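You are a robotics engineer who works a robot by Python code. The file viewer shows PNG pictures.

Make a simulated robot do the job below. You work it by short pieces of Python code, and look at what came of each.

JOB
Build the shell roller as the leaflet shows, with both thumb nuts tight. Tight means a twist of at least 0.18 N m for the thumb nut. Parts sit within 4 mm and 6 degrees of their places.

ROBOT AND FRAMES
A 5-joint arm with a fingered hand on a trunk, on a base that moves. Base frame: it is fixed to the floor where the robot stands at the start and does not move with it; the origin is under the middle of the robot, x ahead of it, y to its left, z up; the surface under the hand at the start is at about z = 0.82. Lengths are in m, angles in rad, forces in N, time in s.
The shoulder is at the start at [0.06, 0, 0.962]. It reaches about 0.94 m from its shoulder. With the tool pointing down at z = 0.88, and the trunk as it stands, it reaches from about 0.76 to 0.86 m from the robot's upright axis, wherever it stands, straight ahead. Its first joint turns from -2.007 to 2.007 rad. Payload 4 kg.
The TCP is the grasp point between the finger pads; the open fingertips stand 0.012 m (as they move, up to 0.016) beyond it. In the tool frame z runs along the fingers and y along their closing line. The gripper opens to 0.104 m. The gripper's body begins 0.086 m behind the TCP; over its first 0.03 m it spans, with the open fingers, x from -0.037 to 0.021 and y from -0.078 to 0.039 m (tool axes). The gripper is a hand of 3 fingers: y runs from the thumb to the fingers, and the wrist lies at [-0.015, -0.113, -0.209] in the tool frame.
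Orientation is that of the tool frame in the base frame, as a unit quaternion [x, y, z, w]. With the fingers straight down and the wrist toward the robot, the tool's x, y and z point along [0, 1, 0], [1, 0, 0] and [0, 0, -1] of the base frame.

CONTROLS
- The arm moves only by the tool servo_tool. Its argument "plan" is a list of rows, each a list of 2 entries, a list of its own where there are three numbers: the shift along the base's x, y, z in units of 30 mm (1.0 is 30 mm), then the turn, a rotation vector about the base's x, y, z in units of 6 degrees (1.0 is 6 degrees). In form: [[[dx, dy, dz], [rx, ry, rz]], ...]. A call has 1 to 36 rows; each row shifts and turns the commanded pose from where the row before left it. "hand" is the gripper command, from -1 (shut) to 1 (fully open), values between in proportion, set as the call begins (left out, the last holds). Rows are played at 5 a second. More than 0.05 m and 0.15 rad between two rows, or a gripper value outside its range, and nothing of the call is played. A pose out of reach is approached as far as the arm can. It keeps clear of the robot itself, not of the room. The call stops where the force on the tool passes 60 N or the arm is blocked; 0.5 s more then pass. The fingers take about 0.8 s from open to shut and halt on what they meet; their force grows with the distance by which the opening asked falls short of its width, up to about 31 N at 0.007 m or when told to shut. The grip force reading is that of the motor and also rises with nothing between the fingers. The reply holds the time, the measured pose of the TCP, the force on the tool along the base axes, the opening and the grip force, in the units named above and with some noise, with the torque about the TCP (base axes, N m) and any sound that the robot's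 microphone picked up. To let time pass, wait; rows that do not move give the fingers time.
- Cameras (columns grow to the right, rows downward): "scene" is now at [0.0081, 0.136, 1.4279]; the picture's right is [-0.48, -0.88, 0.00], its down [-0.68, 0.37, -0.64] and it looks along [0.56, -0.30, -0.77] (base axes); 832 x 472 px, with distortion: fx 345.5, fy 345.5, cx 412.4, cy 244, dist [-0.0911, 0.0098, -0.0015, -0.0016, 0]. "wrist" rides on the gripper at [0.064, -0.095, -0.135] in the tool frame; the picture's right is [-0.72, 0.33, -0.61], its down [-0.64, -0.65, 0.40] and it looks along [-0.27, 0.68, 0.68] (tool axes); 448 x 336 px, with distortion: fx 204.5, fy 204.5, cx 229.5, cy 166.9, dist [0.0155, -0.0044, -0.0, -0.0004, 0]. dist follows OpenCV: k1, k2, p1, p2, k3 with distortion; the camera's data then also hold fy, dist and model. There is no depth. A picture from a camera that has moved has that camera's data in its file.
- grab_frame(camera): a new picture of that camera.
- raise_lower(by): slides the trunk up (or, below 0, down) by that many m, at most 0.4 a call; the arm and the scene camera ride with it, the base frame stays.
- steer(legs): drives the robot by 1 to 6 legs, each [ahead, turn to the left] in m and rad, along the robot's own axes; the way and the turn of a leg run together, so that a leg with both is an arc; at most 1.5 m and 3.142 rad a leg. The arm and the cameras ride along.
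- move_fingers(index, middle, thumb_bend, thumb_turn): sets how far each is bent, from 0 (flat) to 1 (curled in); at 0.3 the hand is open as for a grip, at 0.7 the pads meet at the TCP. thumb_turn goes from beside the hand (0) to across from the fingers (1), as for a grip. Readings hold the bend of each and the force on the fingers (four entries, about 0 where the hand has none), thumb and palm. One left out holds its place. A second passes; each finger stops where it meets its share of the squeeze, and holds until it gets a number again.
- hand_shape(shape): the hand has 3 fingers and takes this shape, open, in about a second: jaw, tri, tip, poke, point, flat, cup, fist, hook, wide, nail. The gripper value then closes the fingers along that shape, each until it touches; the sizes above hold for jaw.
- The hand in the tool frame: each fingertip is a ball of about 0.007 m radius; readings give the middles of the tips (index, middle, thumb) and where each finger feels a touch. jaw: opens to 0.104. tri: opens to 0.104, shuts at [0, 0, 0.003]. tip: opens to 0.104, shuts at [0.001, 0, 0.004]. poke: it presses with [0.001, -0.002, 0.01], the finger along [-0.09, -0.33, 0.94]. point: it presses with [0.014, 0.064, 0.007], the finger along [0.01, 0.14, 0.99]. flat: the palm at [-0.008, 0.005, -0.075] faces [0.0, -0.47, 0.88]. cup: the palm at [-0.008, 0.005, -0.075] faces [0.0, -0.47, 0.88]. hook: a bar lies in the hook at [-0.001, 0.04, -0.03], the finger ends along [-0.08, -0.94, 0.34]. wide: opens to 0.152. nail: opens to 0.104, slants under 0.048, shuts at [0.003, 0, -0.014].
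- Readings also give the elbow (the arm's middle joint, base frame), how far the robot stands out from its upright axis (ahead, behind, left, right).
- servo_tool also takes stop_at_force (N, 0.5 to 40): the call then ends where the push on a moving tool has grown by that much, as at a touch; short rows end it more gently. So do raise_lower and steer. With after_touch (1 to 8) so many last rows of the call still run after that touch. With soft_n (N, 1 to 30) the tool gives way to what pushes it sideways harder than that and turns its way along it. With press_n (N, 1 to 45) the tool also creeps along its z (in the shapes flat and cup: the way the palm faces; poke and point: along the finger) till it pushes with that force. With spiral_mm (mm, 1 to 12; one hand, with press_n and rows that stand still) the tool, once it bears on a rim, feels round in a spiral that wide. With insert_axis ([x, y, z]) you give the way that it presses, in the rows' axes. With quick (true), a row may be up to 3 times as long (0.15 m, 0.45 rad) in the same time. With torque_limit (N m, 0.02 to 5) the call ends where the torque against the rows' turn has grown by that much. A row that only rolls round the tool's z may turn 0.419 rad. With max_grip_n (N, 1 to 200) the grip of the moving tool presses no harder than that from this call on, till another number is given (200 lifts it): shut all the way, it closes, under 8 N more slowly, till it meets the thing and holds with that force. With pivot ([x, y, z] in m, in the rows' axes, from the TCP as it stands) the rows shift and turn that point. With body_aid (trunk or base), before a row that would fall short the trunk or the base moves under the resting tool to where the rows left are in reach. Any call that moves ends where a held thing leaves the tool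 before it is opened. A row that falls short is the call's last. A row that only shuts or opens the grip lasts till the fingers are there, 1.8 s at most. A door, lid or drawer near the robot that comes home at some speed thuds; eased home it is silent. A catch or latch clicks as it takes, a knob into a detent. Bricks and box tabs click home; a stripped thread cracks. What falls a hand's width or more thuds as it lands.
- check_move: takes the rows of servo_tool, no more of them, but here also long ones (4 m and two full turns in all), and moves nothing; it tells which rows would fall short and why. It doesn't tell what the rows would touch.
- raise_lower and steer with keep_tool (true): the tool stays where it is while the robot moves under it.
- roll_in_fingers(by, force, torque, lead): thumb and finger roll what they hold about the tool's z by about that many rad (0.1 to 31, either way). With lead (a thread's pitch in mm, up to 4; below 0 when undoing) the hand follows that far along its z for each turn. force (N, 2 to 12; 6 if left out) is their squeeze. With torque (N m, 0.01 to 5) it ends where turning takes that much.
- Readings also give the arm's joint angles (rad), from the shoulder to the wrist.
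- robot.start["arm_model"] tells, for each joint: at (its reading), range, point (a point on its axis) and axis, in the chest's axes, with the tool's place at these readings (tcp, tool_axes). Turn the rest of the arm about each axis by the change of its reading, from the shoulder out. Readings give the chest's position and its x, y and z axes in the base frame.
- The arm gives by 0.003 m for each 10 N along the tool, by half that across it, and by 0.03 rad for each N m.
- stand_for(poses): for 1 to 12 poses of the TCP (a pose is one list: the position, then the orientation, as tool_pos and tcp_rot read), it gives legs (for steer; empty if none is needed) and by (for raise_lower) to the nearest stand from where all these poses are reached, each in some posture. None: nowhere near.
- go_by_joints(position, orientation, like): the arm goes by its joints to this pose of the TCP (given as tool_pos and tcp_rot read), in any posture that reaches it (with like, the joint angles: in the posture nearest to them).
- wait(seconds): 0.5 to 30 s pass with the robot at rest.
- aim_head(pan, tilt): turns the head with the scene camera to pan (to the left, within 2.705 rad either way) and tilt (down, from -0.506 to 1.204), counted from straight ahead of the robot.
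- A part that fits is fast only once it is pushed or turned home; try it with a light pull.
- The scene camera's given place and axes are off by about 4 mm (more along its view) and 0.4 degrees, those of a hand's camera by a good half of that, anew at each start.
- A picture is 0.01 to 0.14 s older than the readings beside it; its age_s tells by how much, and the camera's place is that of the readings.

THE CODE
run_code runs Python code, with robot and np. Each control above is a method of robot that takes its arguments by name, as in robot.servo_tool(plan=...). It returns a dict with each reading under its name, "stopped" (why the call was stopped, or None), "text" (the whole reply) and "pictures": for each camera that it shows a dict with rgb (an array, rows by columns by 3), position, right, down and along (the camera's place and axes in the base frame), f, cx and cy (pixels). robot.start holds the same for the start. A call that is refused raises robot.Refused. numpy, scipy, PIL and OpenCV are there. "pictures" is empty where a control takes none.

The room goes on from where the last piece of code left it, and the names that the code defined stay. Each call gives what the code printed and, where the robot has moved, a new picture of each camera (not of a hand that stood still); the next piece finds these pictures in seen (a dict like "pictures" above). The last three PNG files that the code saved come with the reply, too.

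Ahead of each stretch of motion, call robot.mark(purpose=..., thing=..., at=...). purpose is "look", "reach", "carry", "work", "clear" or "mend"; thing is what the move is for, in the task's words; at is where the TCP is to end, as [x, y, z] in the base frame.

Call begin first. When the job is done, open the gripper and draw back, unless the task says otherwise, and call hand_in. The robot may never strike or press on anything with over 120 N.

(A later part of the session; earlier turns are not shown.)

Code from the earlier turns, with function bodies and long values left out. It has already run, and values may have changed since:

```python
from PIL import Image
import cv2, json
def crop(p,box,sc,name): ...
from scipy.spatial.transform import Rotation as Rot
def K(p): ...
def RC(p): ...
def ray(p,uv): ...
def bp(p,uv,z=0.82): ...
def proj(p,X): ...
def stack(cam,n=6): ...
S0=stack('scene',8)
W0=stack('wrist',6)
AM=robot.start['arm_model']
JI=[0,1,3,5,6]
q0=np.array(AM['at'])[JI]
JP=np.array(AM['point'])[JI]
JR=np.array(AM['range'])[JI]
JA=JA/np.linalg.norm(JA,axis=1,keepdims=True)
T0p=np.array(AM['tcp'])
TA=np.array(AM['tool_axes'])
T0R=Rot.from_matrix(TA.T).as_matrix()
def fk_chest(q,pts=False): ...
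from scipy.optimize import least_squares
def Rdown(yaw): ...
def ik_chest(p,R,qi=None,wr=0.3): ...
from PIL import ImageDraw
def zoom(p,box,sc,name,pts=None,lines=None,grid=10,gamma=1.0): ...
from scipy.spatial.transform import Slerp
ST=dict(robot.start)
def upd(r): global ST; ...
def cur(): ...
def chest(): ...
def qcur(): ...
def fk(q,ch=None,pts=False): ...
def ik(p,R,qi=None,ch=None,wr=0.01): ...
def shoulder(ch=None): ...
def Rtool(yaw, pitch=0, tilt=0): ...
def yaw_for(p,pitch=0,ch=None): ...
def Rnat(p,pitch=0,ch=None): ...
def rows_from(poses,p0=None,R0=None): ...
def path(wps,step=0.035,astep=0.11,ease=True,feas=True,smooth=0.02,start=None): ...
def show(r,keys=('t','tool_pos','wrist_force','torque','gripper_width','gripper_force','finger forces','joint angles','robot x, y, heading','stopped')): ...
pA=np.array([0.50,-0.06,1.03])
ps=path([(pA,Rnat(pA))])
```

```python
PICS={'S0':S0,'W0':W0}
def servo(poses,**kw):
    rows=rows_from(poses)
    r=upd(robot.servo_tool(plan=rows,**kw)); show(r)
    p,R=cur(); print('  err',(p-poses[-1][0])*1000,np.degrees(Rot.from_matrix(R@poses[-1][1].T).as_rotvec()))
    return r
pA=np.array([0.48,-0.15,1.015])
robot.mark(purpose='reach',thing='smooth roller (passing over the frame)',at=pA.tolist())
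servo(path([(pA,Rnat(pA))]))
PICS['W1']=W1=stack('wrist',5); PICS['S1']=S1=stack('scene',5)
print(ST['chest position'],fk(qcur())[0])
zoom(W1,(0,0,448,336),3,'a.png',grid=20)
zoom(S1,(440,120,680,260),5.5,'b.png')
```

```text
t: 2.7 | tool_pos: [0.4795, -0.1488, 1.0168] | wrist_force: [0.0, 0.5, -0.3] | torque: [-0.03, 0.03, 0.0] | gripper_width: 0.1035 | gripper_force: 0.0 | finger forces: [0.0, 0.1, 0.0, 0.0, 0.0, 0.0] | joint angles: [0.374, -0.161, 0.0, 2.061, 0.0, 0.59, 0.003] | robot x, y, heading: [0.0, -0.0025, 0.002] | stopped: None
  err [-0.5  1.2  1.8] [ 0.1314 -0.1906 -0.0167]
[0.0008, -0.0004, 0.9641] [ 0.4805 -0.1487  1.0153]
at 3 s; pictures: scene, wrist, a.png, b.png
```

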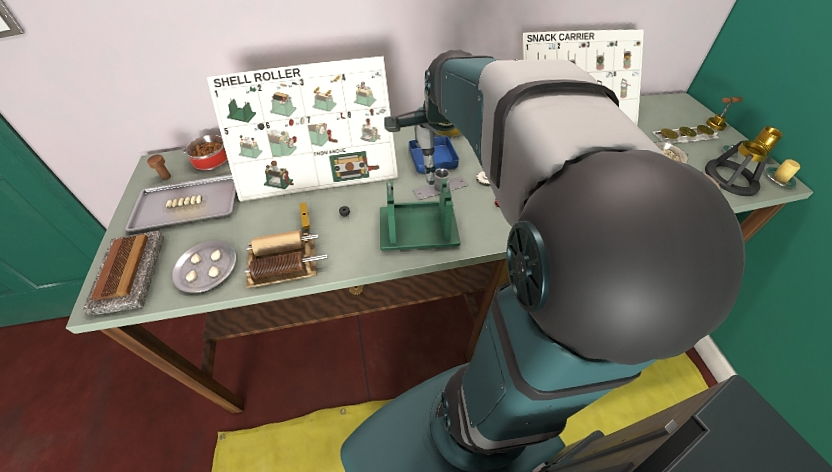

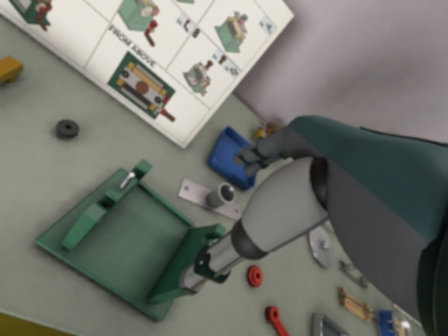

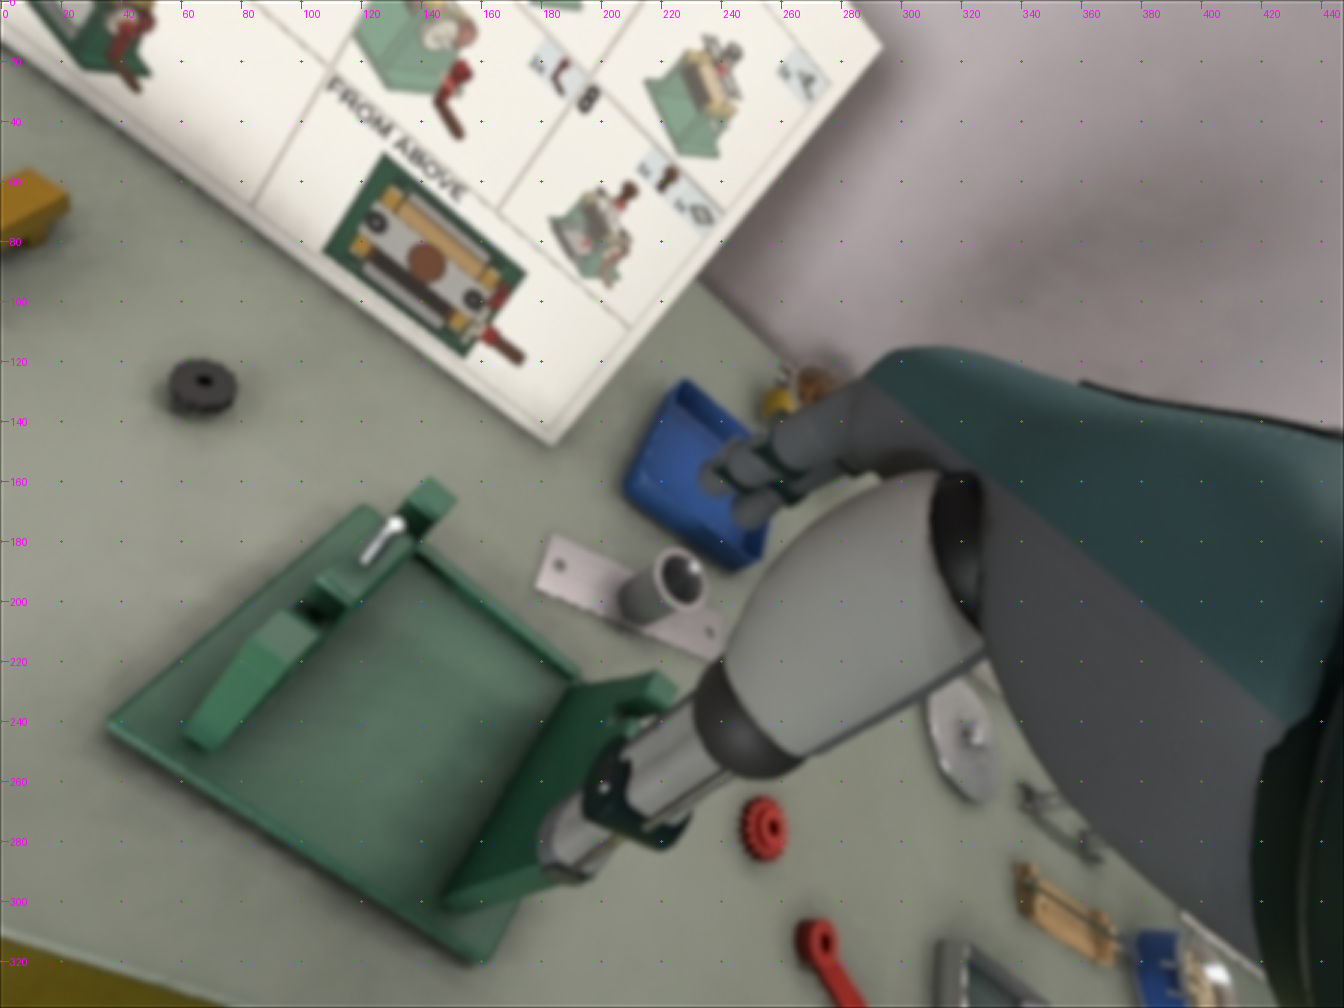

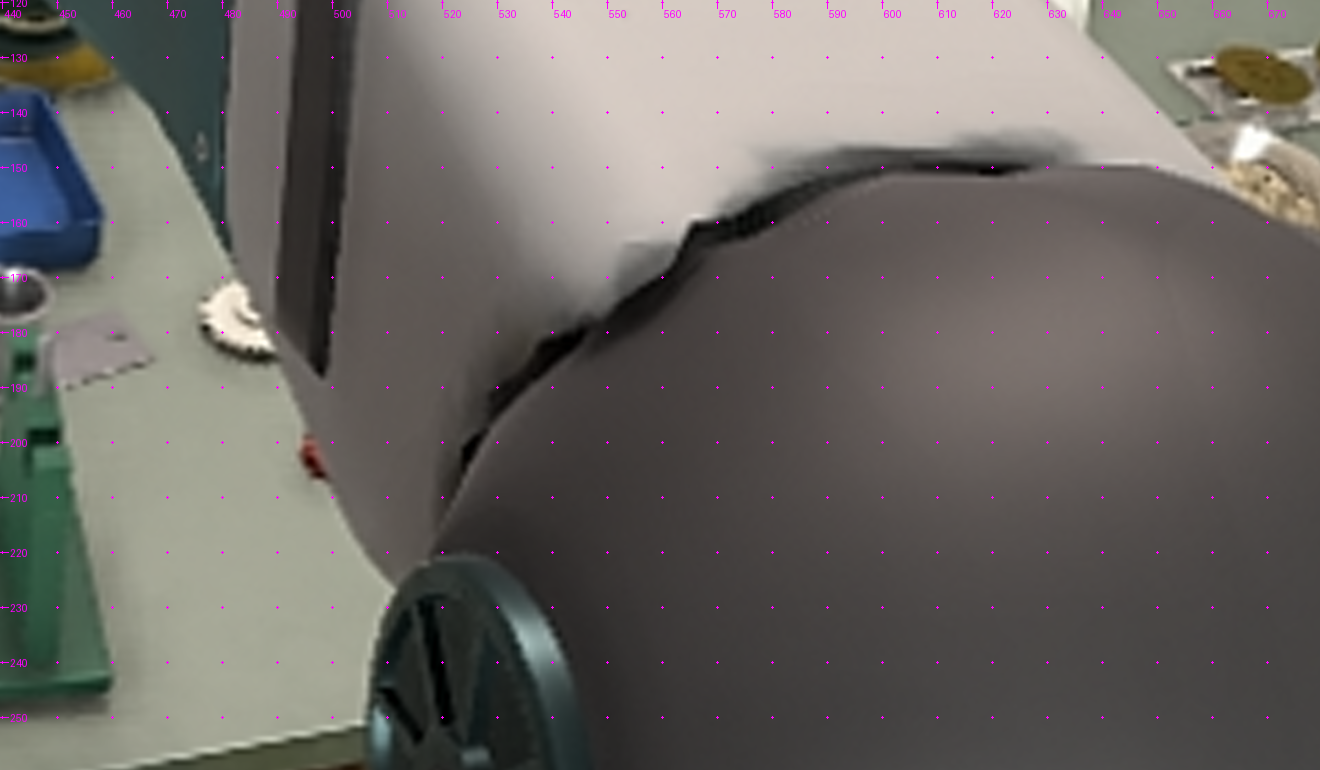

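```python
def tri(obs):
    A=np.zeros((3,3)); b=np.zeros(3)
    for p,uv in obs:
        d=ray(p,uv)[0]; o=np.array(p['position'],float); w=(p['f']/np.linalg.norm(o-np.array([0.5,-0.1,0.85])))**2 if False else 1
        M=np.eye(3)-np.outer(d,d); A+=w*M; b+=w*M@o
    X=np.linalg.solve(A,b)
    return X,[np.round(proj(p,X)-uv,1).tolist() for p,uv in obs]
p,R=cur()
CAMp=R.T@(W1['position']-p); CAMR=RC(W1)@R; print(CAMp,CAMR)
def wcam(p,R):
    c={k:W1[k] for k in ['f','fy','cx','cy','dist']}
    c['position']=p+R@CAMp; c['right'],c['down'],c['along']=CAMR@R.T; return c
print('leaf TR',tri([(S0,(384,56)),(W1,(294,15))]))
print('leaf BR',tri([(S0,(397.5,177)),(W1,(184,148))]))
print('stud top',tri([(S0,(388.7,183.3)),(W1,(131.5,174.5))]))
print('base FL',tri([(S0,(380.3,247.3)),(W1,(35.5,240))]))
print('nut',tri([(S0,(343.7,209.2)),(W1,(68,126.7))]))
print('leg',bp(S1,(469,362),0))
TL=bp(S0,(207,77),1.1);TR=bp(S0,(384,56),1.1);BL=bp(S0,(240,201));BR=bp(S0,(397,178))
for pp,pit in [([0.55,0.05,1.03],0.0),([0.58,0.05,1.03],0.35),([0.6,0.0,1.0],0.4),([0.62,0.02,1.0],0.5),([0.62,0.06,0.98],0.5),([0.55,0.12,1.03],0.2)]:
    pp=np.array(pp); c=wcam(pp,Rnat(pp,pit)); print(pp,pit,np.round(proj(c,[TL,TR,BR,BL,[0.53,0.18,0.86]])).tolist(),ik(pp,Rnat(pp,pit))[0])
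```

```text
[ 0.0644 -0.0945 -0.1358] [[-0.7178  0.3249 -0.6158]
 [-0.642  -0.6513  0.4044]
 [-0.2697  0.6856  0.6762]]
leaf TR (array([ 0.7971, -0.2139,  1.0931]), [[-0.3, 0.0], [0.3, 0.4]])
leaf BR (array([ 0.6756, -0.1798,  0.8217]), [[0.0, -0.0], [-0.0, -0.0]])
stud top (array([ 0.5092, -0.0807,  0.9644]), [[0.1, -0.0], [-0.2, -0.2]])
base FL (array([ 0.4621, -0.0295,  0.8382]), [[-0.1, -0.0], [0.2, 0.1]])
nut (array([ 0.6106, -0.0012,  0.8403]), [[-0.2, -0.1], [0.1, 0.4]])
leg [ 0.3617 -0.3284  0.    ]
[0.55 0.05 1.03] 0.0 [[275.0, -9.0], [409.0, 193.0], [260.0, 258.0], [154.0, 101.0], [54.0, 189.0]] [-0.0719 -0.0299  1.8841  0.6417 -0.    ]
[0.58 0.05 1.03] 0.35 [[226.0, 49.0], [367.0, 210.0], [242.0, 312.0], [107.0, 144.0], [-43.0, 254.0]] [-0.0677 -0.0924  2.0992  0.1391 -0.    ]
[0.6 0.  1. ] 0.4 [[196.0, 2.0], [355.0, 178.0], [229.0, 297.0], [58.0, 118.0], [-203.0, 242.0]] [ 0.0274 -0.0181  2.1392 -0.0252 -0.    ]
[0.62 0.02 1.  ] 0.5 [[199.0, 31.0], [360.0, 199.0], [236.0, 334.0], [54.0, 142.0], [-239.0, 292.0]] [-0.0094  0.0275  2.1489 -0.1805  0.    ]
[0.62 0.06 0.98] 0.5 [[232.0, 50.0], [394.0, 216.0], [265.0, 353.0], [95.0, 153.0], [-148.0, 300.0]] [-0.0807  0.0671  2.1674 -0.2386  0.    ]
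[0.55 0.12 1.03] 0.2 [[287.0, 76.0], [420.0, 251.0], [275.0, 323.0], [173.0, 154.0], [87.0, 242.0]] [-0.2112 -0.0919  2.0258  0.362  -0.    ]
at 3 s; pictures: none, as the robot has not moved
```

```python
LBR=np.array([0.6756,-0.1798,0.8217]); LTR=np.array([0.7971,-0.2139,1.0931]); LBL=bp(S0,(240,201),0.8217)
def rect(p,o,ex,ey,w,h,sc,gamma=1.0):
    u,v=np.meshgrid(np.arange(int(w*sc))/sc,np.arange(int(h*sc))/sc)
    X=o+u[...,None]*ex+v[...,None]*ey
    c=(X.reshape(-1,3)-p['position'])@RC(p).T
    x=c[:,0]/c[:,2]; y=c[:,1]/c[:,2]; k1,k2,p1,p2,k3=p['dist']; r2=x*x+y*y; g=1+k1*r2+k2*r2*r2
    U=p['f']*(x*g+2*p1*x*y+p2*(r2+2*x*x))+p['cx']; V=p['fy']*(y*g+p1*(r2+2*y*y)+2*p2*x*y)+p['cy']
    bad=(c[:,2]<=0)|(r2>3); U[bad]=-10
    a=cv2.remap(np.asarray(p['rgb'],np.float32),U.reshape(u.shape).astype(np.float32),V.reshape(u.shape).astype(np.float32),cv2.INTER_CUBIC)
    return (255*(np.clip(a,0,255)/255)**gamma).astype(np.uint8)
ex=LBR-LBL; LW=np.linalg.norm(ex); ex/=LW; ey=LBR-LTR; LH=np.linalg.norm(ey); ey/=LH
LO=LTR-ex*LW
Image.fromarray(rect(S0,LO,ex,ey,LW,LH,3400,1.5)).save('a.png')
Image.fromarray(rect(W1,LO,ex,ey,LW,LH,3400,1.2)).save('b.png')
```

```text
at 3 s; pictures: a.png, b.png
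```

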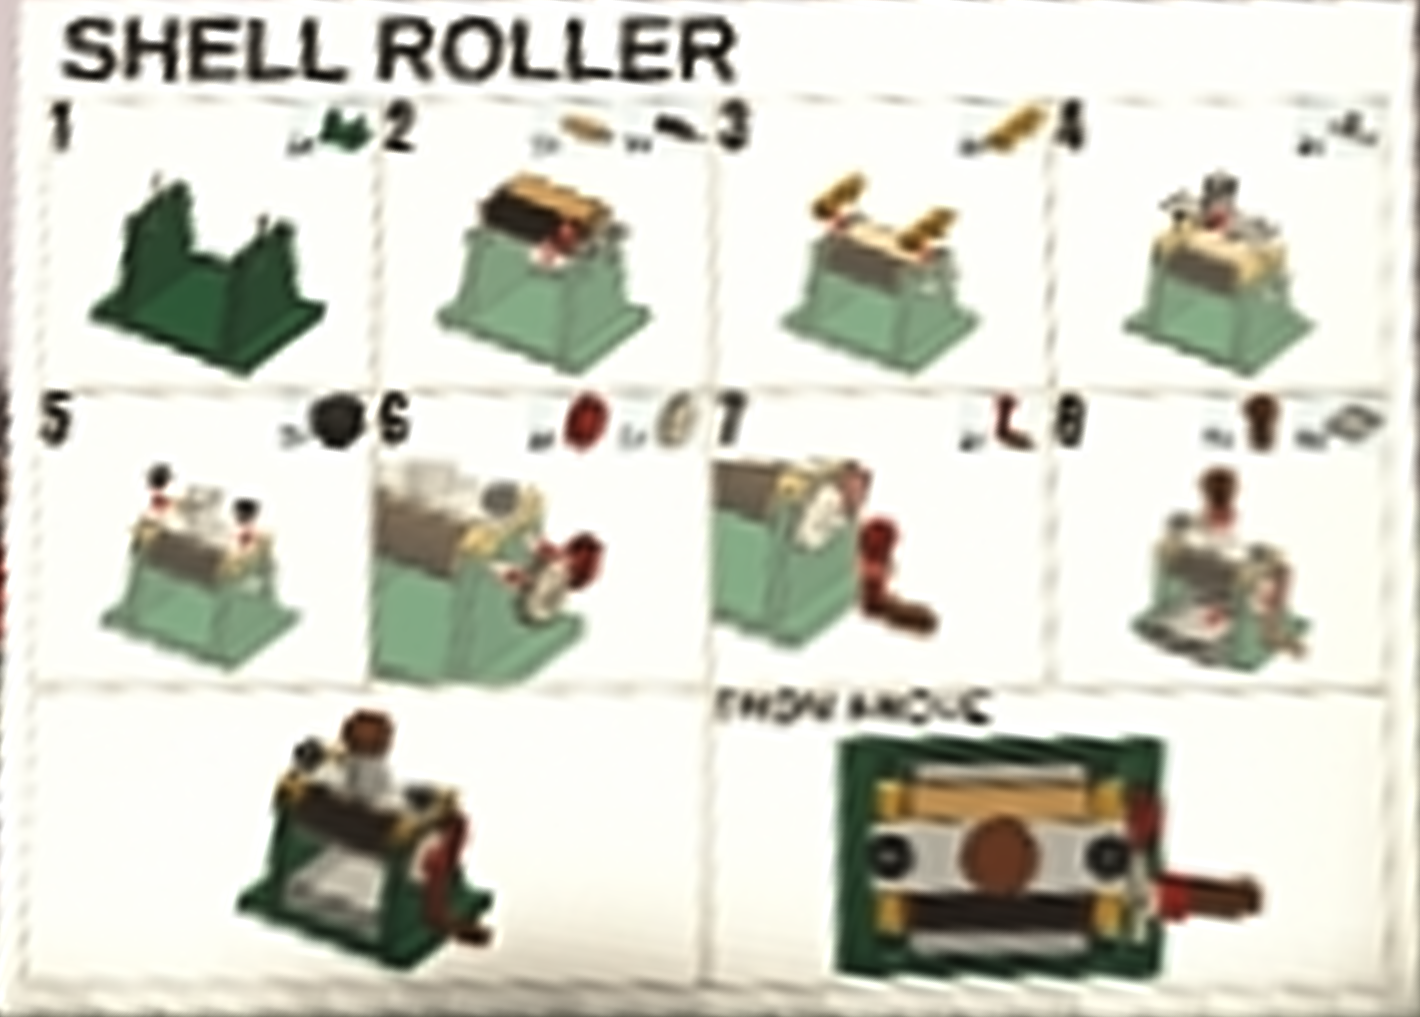

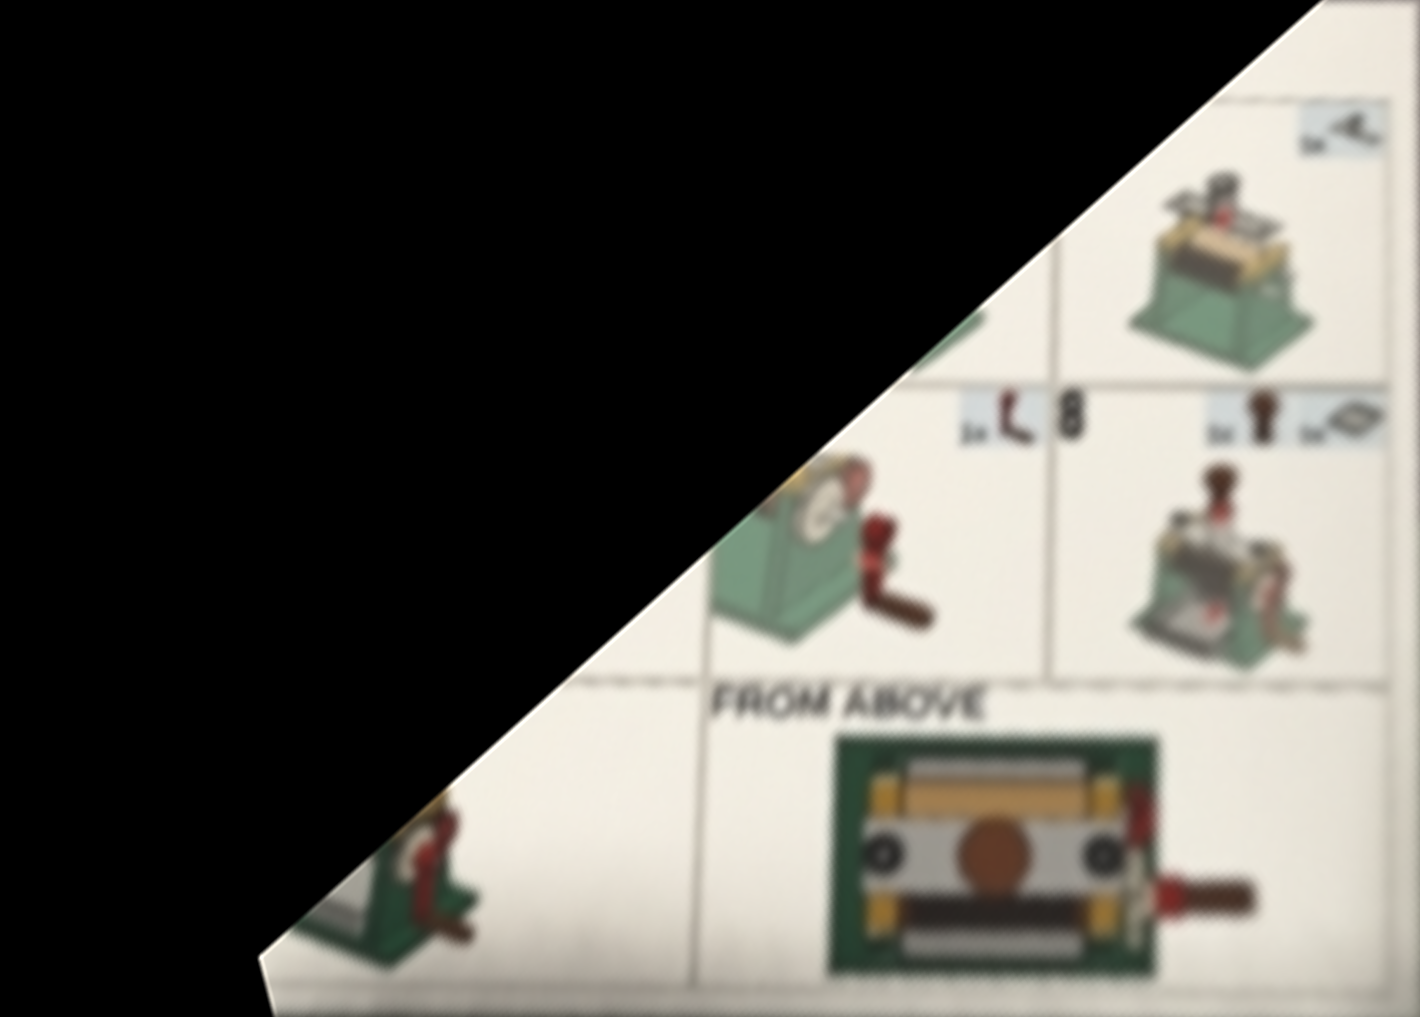

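```python
def hd(a,b): d=np.array(b)-np.array(a); return np.degrees(np.arctan2(d[1],d[0])),np.linalg.norm(d)
for n,a,b,z in [('smooth',(246,248.3),(317.7,235.6),0.865),('ridged',(244.3,270.8),(326.7,255.8),0.865),('rack',(245.7,286),(316,273.5),0.828),('cap1',(305,226),(302.3,202.7),0.84),('frame',(380.3,247.3),(459.8,242.3),0.838),('frameL',(380.3,247.3),(379.6,206.8),0.838),('hopper',(418.5,192.3),(460.5,180.3),0.824),('cap2',(628,197.5),(658,198),0.84)]:
    A,B=bp(S0,a,z),bp(S0,b,z); print(n,A,B,hd(A,B))
for n,uv,z in [('red',(255,275.5),0.832),('crankhub',(273,313.5),0.835),('crank arm',(284,334),0.828),('tray c',(313,313.5),0.845)]: print(n,bp(W1,uv,z))
print('white',bp(W0,(185,269),0.832))
zoom(W1,(25,145,245,330),6,'a.png',gamma=0.7)
zoom(W0,(0,215,230,336),6,'b.png',gamma=1.0)
zoom(S0,(575,175,675,230),12,'c.png',gamma=0.7)
```

```text
smooth [0.5754 0.2321 0.865 ] [0.5357 0.0837 0.865 ] (np.float64(-104.9804924448768), np.float64(0.15355261625306968))
ridged [0.517  0.2472 0.865 ] [0.4736 0.085  0.865 ] (np.float64(-105.00227779873357), np.float64(0.16792461038226075))
rack [0.5094 0.2598 0.828 ] [0.4699 0.1179 0.828 ] (np.float64(-105.54506263741426), np.float64(0.14733272500708366))
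cap1 [0.6019 0.0982 0.84  ] [0.6814 0.0808 0.84  ] (np.float64(-12.335244030598654), np.float64(0.08142797535192906))
frame [ 0.4621 -0.0297  0.838 ] [ 0.3907 -0.1915  0.838 ] (np.float64(-113.81341375417114), np.float64(0.17682823228383696))
frameL [ 0.4621 -0.0297  0.838 ] [ 0.5781 -0.0821  0.838 ] (np.float64(-24.281898712847262), np.float64(0.12722706528888478))
hopper [ 0.5922 -0.1985  0.824 ] [ 0.5806 -0.3215  0.824 ] (np.float64(-95.39682932030361), np.float64(0.1235009966492492))
cap2 [ 0.3051 -0.6631  0.84  ] [ 0.2641 -0.7388  0.84  ] (np.float64(-118.48380221771379), np.float64(0.08602612337019729))
red [ 0.4543 -0.3644  0.832 ]
crankhub [ 0.3957 -0.4046  0.835 ]
crank arm [ 0.3645 -0.4387  0.828 ]
tray c [ 0.3965 -0.5156  0.845 ]
white [ 0.5473 -0.3886  0.832 ]
at 3 s; pictures: a.png, b.png, c.png
```

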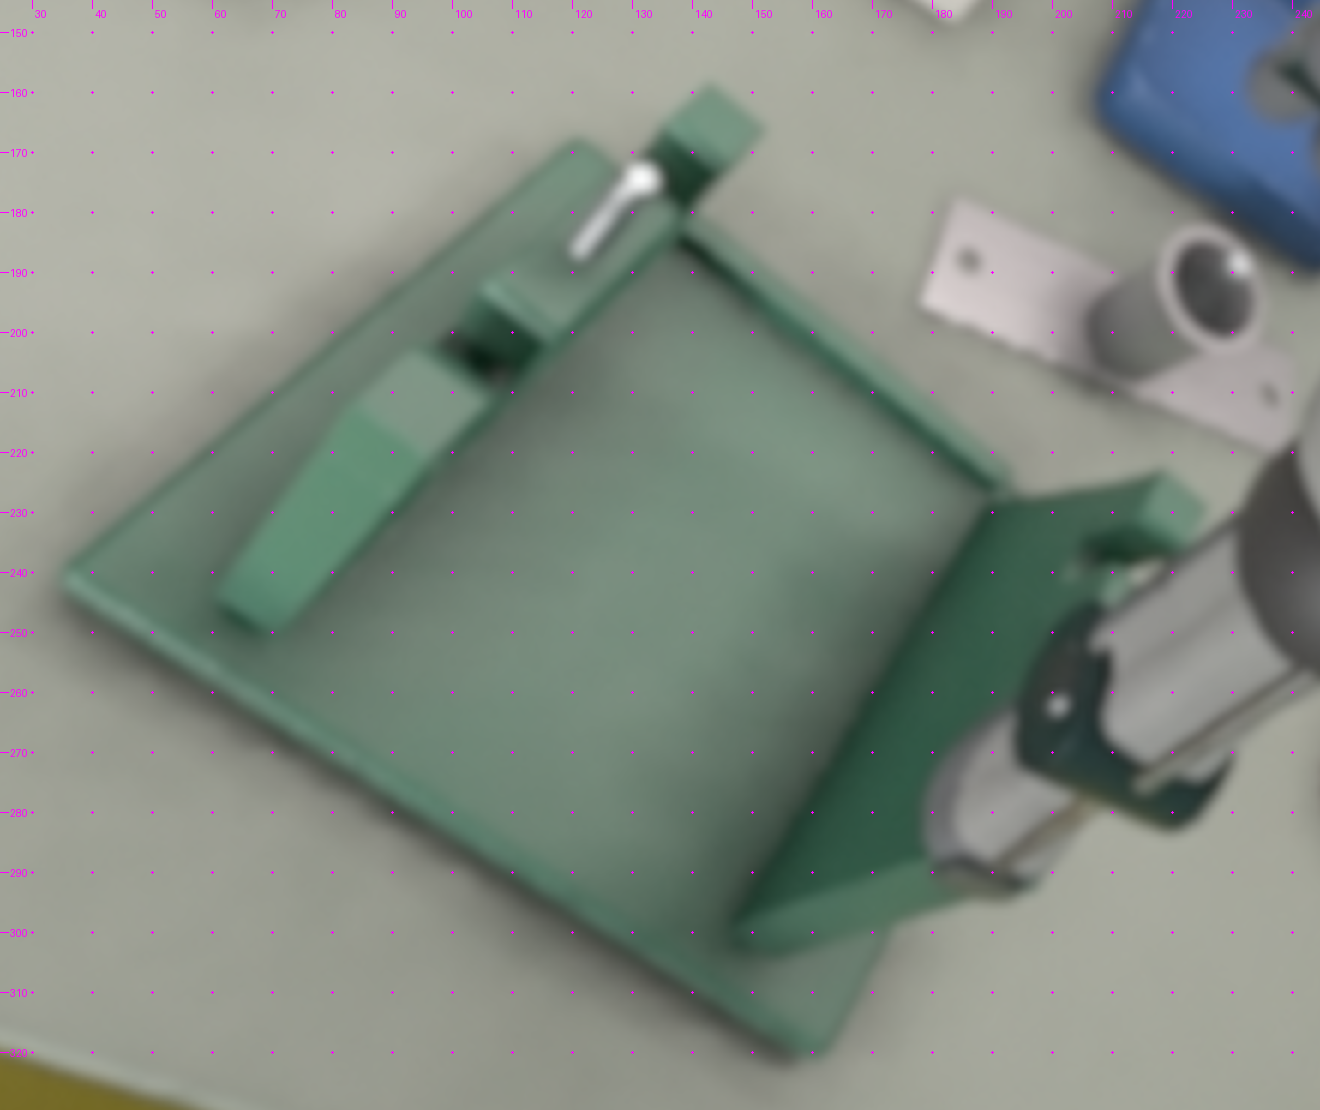

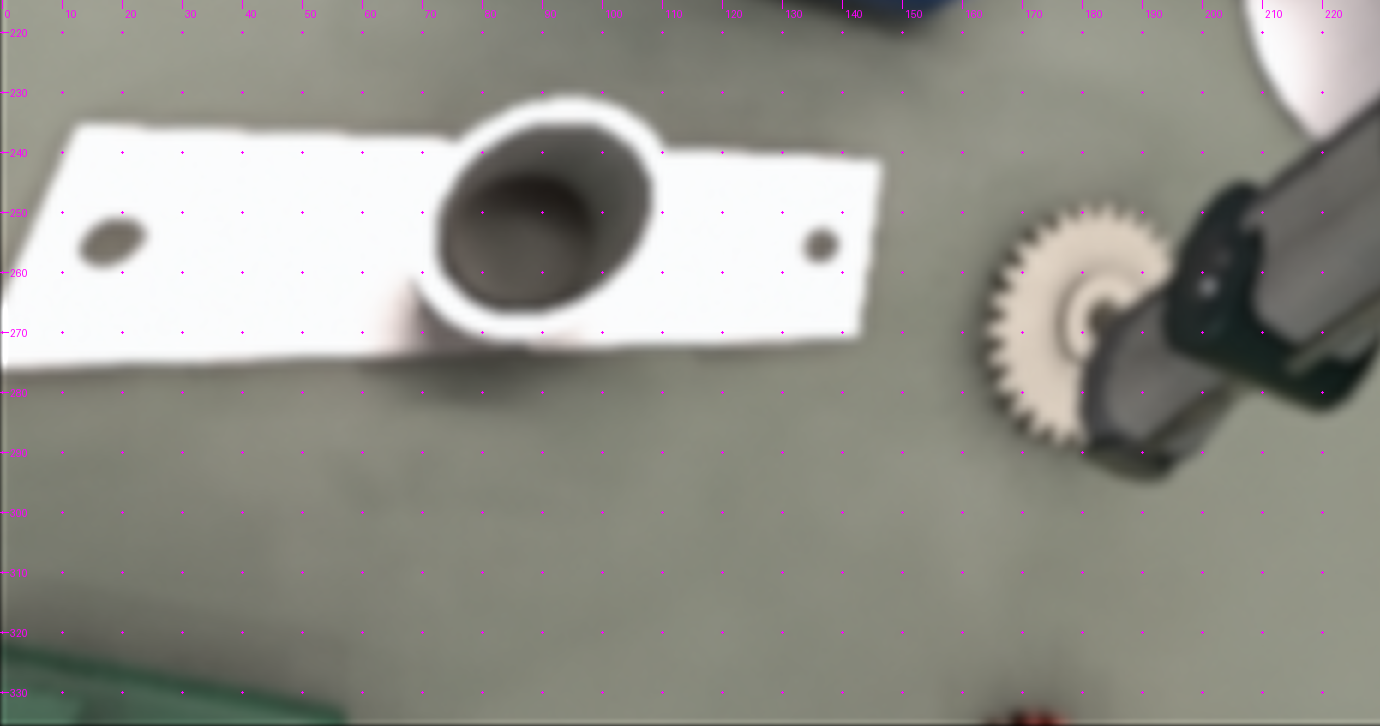

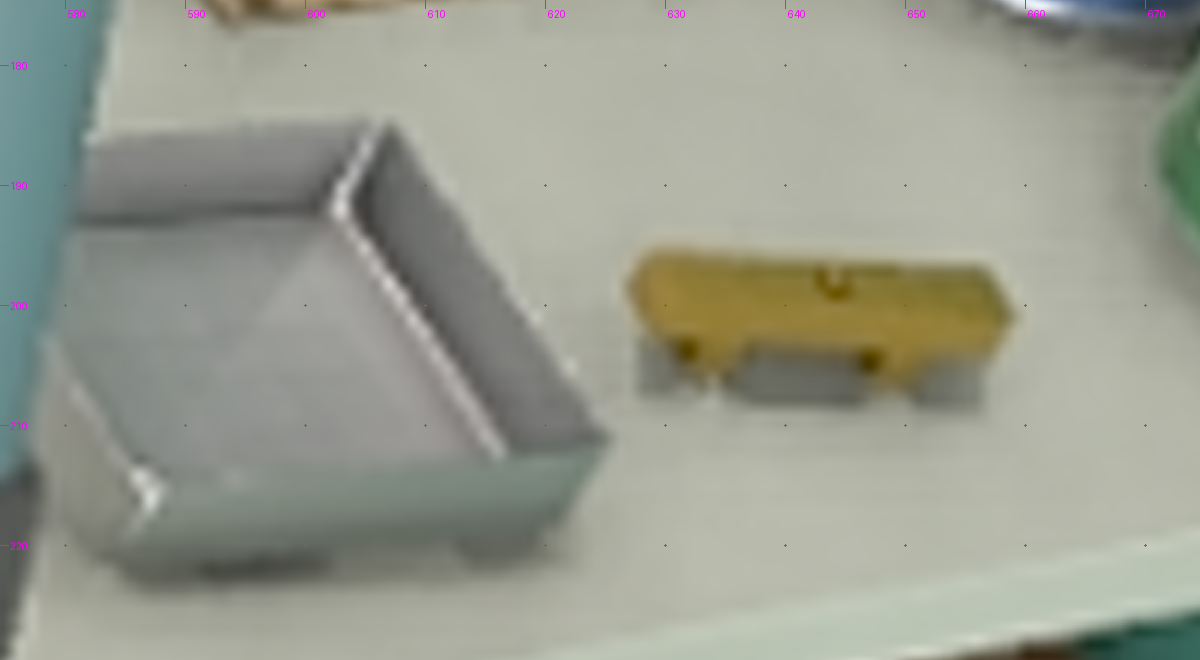

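```python
def FR_(c,yaw):
    n=np.array([np.cos(yaw),np.sin(yaw),0]); u=np.array([np.sin(yaw),-np.cos(yaw),0])
    return lambda a,b,z: np.array([c[0],c[1],0])+a*u+b*n+np.array([0,0,z])
names=['cx','cy','yaw','zt','zb','zs','hs','ht','dt','s_in','s_out','bw','bd','db']
x0=np.array([0.485,-0.136,-0.417,0.93,0.838,0.964,0.06,0.007,0.04,0.016,0.027,0.088,0.064,0.056])
def fpts(x):
    d=dict(zip(names,x)); F=FR_(x[:2],x[2]); g=type('o',(),d)
    Lo,Li,Ri,Ro=-g.hs-g.ht,-g.hs+g.ht,g.hs-g.ht,g.hs+g.ht
    w=[(F(Lo,g.dt,g.zt),(143,158.5)),(F(Li,g.dt,g.zt),(152.3,166)),(F(Lo,g.s_out,g.zt),(134.5,166.5)),(F(Li,g.s_out,g.zt),(143.7,173.5)),
       (F(Lo,-g.s_in,g.zt),(105.5,191.5)),(F(Li,-g.s_in,g.zt),(116.3,200.5)),(F(Lo,-g.s_out,g.zt),(94,202.5)),(F(Li,-g.s_out,g.zt),(106,211.5)),
       (F(Lo,-g.dt,g.zt),(82.5,212)),(F(Li,-g.dt,g.zt),(94.3,222.5)),(F(-g.hs,0,g.zt),(121.2,186.2)),(F(-g.hs,0,g.zs),(131.6,174.4)),
       (F(Ri,g.dt,g.zt),(218.3,223)),(F(Ro,g.dt,g.zt),(225.5,229.5)),(F(-g.bw,-g.bd,g.zb),(35.5,240)),(F(-g.bw,g.bd,g.zb),(121.5,167.2)),(F(g.bw,-g.bd,g.zb),(161.5,320.5)),
       (F(Lo,-g.db,g.zb),(60.5,245)),(F(Li,-g.db,g.zb),(70,251)),(F(Ri,-g.db,g.zb),(146,300)),(F(Ro,-g.db,g.zb),(153,304.5))]
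    s=[(F(Lo,g.dt,g.zt),(386,181.5)),(F(Li,g.dt,g.zt),(392.5,181.3)),(F(Lo,-g.s_in,g.zt),(387,200.2)),(F(Li,-g.s_in,g.zt),(393.2,200)),
       (F(Ri,g.dt,g.zt),(441.3,179.3)),(F(Ri,-g.s_in,g.zt),(444.7,197)),(F(Ro,-g.s_in,g.zt),(450.5,196.8)),(F(Ri,-g.s_out,g.zt),(445.5,200.7)),(F(Ro,-g.s_out,g.zt),(451.5,200.5)),
       (F(g.hs,0,g.zt),(446.4,190.8)),(F(g.hs,0,g.zs),(447.6,181)),(F(-g.hs,0,g.zt),(389.3,193.8)),(F(-g.hs,0,g.zs),(388.7,183.3)),
       (F(-g.bw,-g.bd,g.zb),(380.3,247.3)),(F(g.bw,-g.bd,g.zb),(459.8,242.3)),(F(-g.bw,g.bd,g.zb),(379.6,206.8)),(F(Lo,-g.db,g.zb),(389.6,243)),(F(Li,-g.db,g.zb),(395.6,242.7)),(F(Ri,-g.db,g.zb),(443.8,239.8)),(F(Ro,-g.db,g.zb),(449.8,239.5))]
    return w,s
def res(x):
    w,s=fpts(x)
    return np.r_[(proj(W1,[a for a,b in w])-[b for a,b in w]).ravel(),(proj(S0,[a for a,b in s])-[b for a,b in s]).ravel()]
r=least_squares(res,x0); FX=r.x; print(dict(zip(names,np.round(r.x,4))),np.degrees(r.x[2])); print(np.round(r.fun,1))
print('hopper holes',tri([(S0,(418.5,192.3)),(W0,(18.3,255)),(W1,(186,188))]),tri([(S0,(460.5,180.3)),(W0,(136.4,255.5)),(W1,(236.3,210.5))]))
print('tube top',tri([(S0,(441.3,173)),(W0,(90.5,251)),(W1,(226.8,192.8))]))
```

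```text
{'cx': np.float64(0.4825), 'cy': np.float64(-0.1352), 'yaw': np.float64(-0.4275), 'zt': np.float64(0.9354), 'zb': np.float64(0.841), 'zs': np.float64(0.9666), 'hs': np.float64(0.0606), 'ht': np.float64(0.0064), 'dt': np.float64(0.0403), 's_in': np.float64(0.0146), 's_out': np.float64(0.0273), 'bw': np.float64(0.0875), 'bd': np.float64(0.063), 'db': np.float64(0.0543)} -24.495564624874607
[-0.1  0.3 -0.6  0.3  0.6 -0.8  0.7 -0.1 -0.2  0.9  0.1  0.3  0.4 -0.4
  0.2 -0.7 -0.5  1.1  0.3 -0.5  0.7  0.1 -0.8  0.2 -0.2 -0.2 -0.4 -0.8
 -0.2  0.3 -0.3  0.6  0.4  0.3 -0.4 -0.8  0.1 -0.3 -0.4 -0.2  0.5  0.5
  0.1  0.6 -0.5  0.5 -0.4 -0.9 -0.4 -1.   0.1  0.3 -0.  -0.4  0.2 -0.5
 -0.   0.1  0.1  0.   0.4  1.   0.3 -0.6  0.2  0.6  0.1 -0.3 -0.1 -0.6
 -0.5  0.1  0.1 -0.4 -0.1  0.1 -0.3  0.1  0.2  0.4 -0.2  0.4]
hopper holes (array([ 0.5854, -0.1957,  0.8299]), [[0.3, 0.2], [-0.8, -0.2], [0.1, -0.3]]) (array([ 0.5729, -0.3158,  0.8314]), [[0.1, 0.1], [-0.0, 0.4], [0.0, -0.5]])
tube top (array([ 0.5785, -0.2562,  0.8753]), [[0.1, -0.1], [0.1, 0.2], [-0.2, -0.1]])
at 3 s; pictures: none, as the robot has not moved
```

```python
PB=-np.arcsin(0.6018)
def hand(w): return float(np.clip(w/0.104*2-1,-1,1))
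print(ST['stands out'])
Rr=Rtool(np.radians(-15),PB)
pm=np.array([0.515,0.02,1.02]); ph=np.array([0.555,0.168,0.95])
ps=path([(pm,Rtool(np.radians(-8),PB*0.6)),(ph,Rr)]); print(len(ps),path.q,path.worst)
print(robot.check_move(plan=rows_from(ps))['text'])
robot.mark(purpose='reach',thing='smooth roller',at=ph.tolist())
servo(ps,hand=hand(0.062))
PICS['W2']=W2=stack('wrist',5); PICS['S2']=S2=stack('scene',6)
print(ST['fingertips'],ST['bend'],ST['stands out'])
zoom(W2,(0,0,448,336),3,'a.png',grid=20)
zoom(S2,(440,120,680,260),5.5,'b.png')
```

```text
[0.549, 0.286, 0.326, 0.326]
12 [-0.2691  0.4887  1.3531  1.2998  0.531 ] [np.float64(3.7147492979593213e-06), np.float64(0.04442623342271591)]
every row is in reach
fingertips at the last pose, as now bent (base frame): [[0.6, 0.161, 0.91], [0.596, 0.145, 0.909], [0.509, 0.179, 0.981]]
t: 5.7 | tool_pos: [0.5552, 0.167, 0.9458] | wrist_force: [-0.5, -1.1, -1.0] | torque: [0.01, -0.01, 0.0] | gripper_width: 0.062 | gripper_force: 0.0 | finger forces: [0.1, 0.0, 0.0, 0.1, 0.0, 0.1] | joint angles: [-0.265, 0.499, 0.0, 1.354, 0.0, 1.292, 0.525] | robot x, y, heading: [0.0, -0.0025, 0.002] | stopped: None
  err [ 0.2 -1.  -4.2] [-0.028   0.1076  0.0157]
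[[0.0065, 0.0384, 0.004], [-0.0108, 0.0382, 0.0039], [-0.0002, -0.0392, 0.0029]] [0.46, 0.46, 0.47, 1.0] [0.64, 0.286, 0.326, 0.326]
at 6 s; pictures: scene, wrist, a.png, b.png
```

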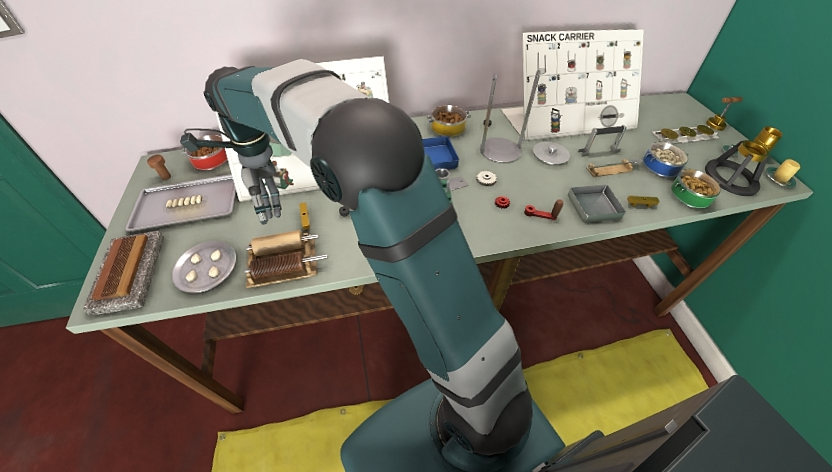

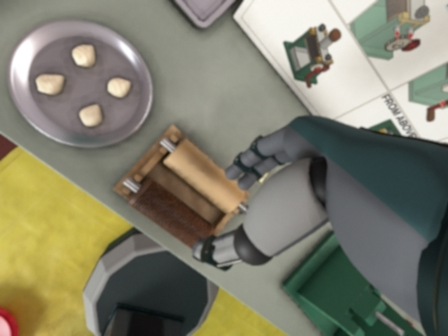

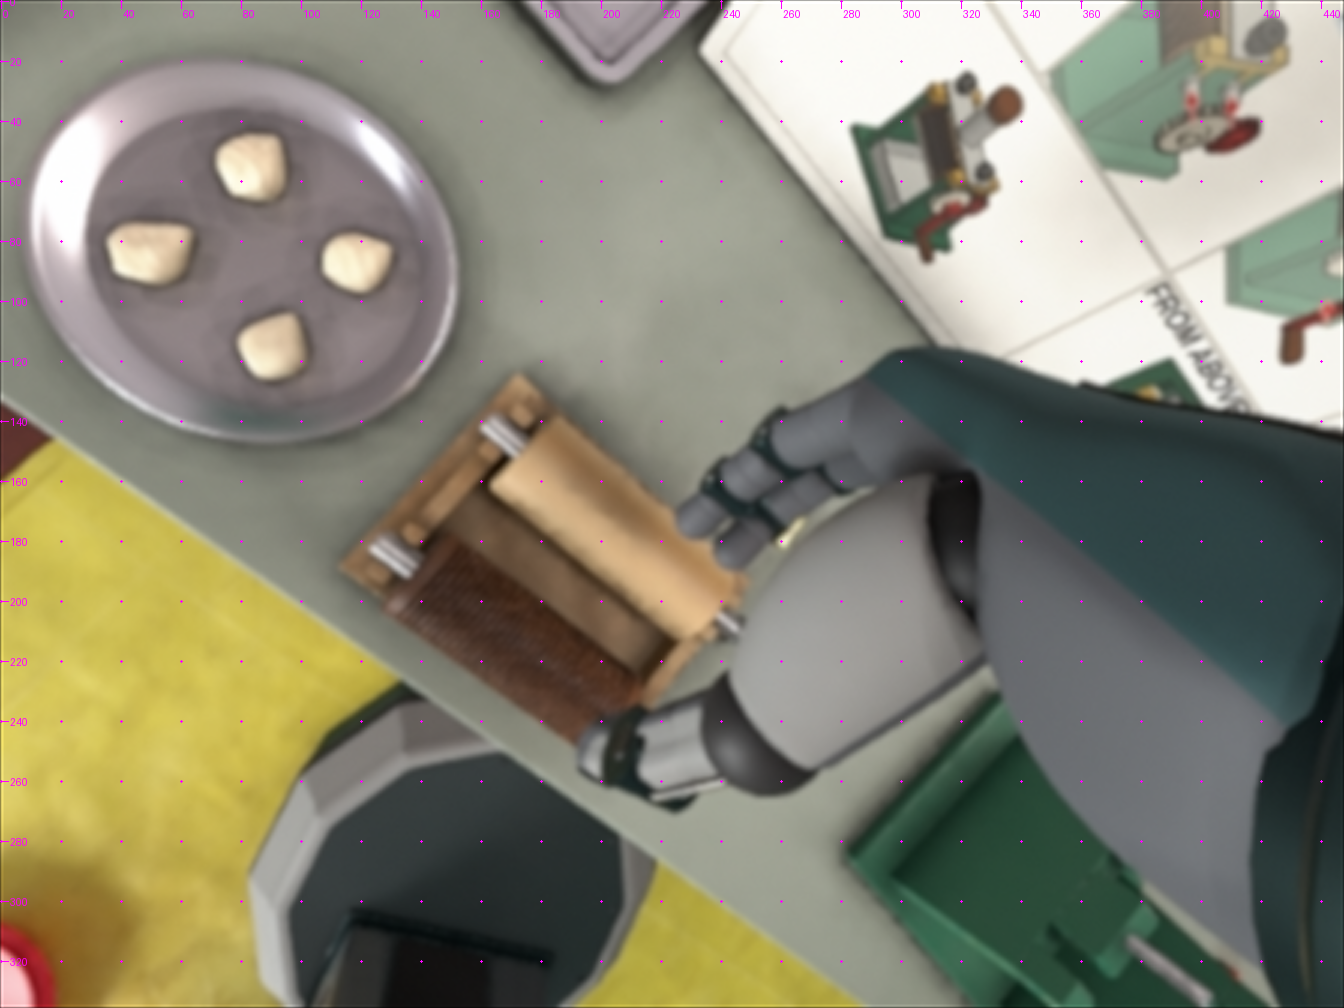

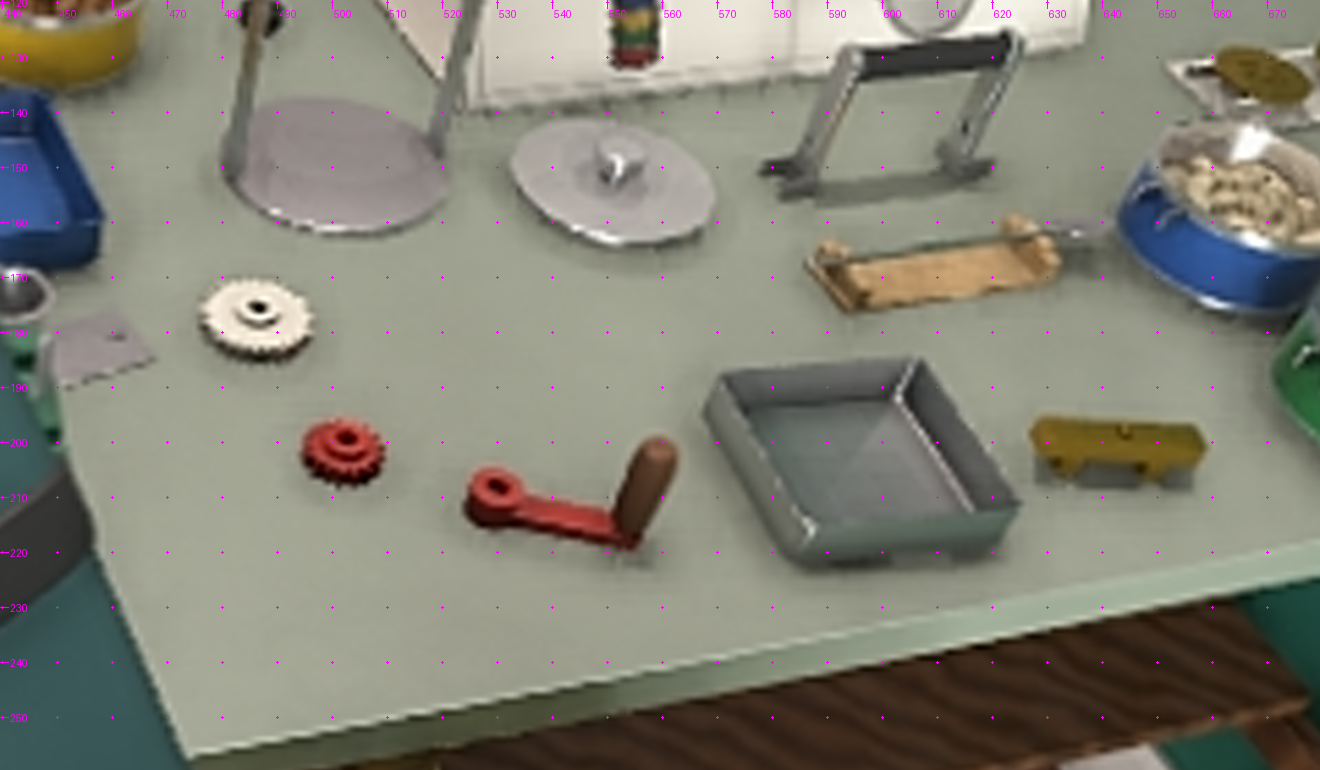

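```python
print('floor obj',bp(W2,(150,290),0.0),bp(W2,(150,290),0.3),bp(W2,(5,325),0.0),W2['position'])
print('nut2?',bp(S2,(487,123),0.835))
zoom(W2,(105,115,265,260),8,'a.png',gamma=0.8)
zoom(S2,(420,20,660,170),5.5,'b.png')
zoom(S2,(225,170,335,295),8,'c.png',gamma=0.8)
```

```text
floor obj [-0.1173 -0.0074  0.    ] [0.0709 0.0559 0.3   ] [-0.4116  0.5118  0.    ] [0.5796 0.227  1.1113]
nut2? [ 0.7663 -0.5469  0.835 ]
at 6 s; pictures: a.png, b.png, c.png
```

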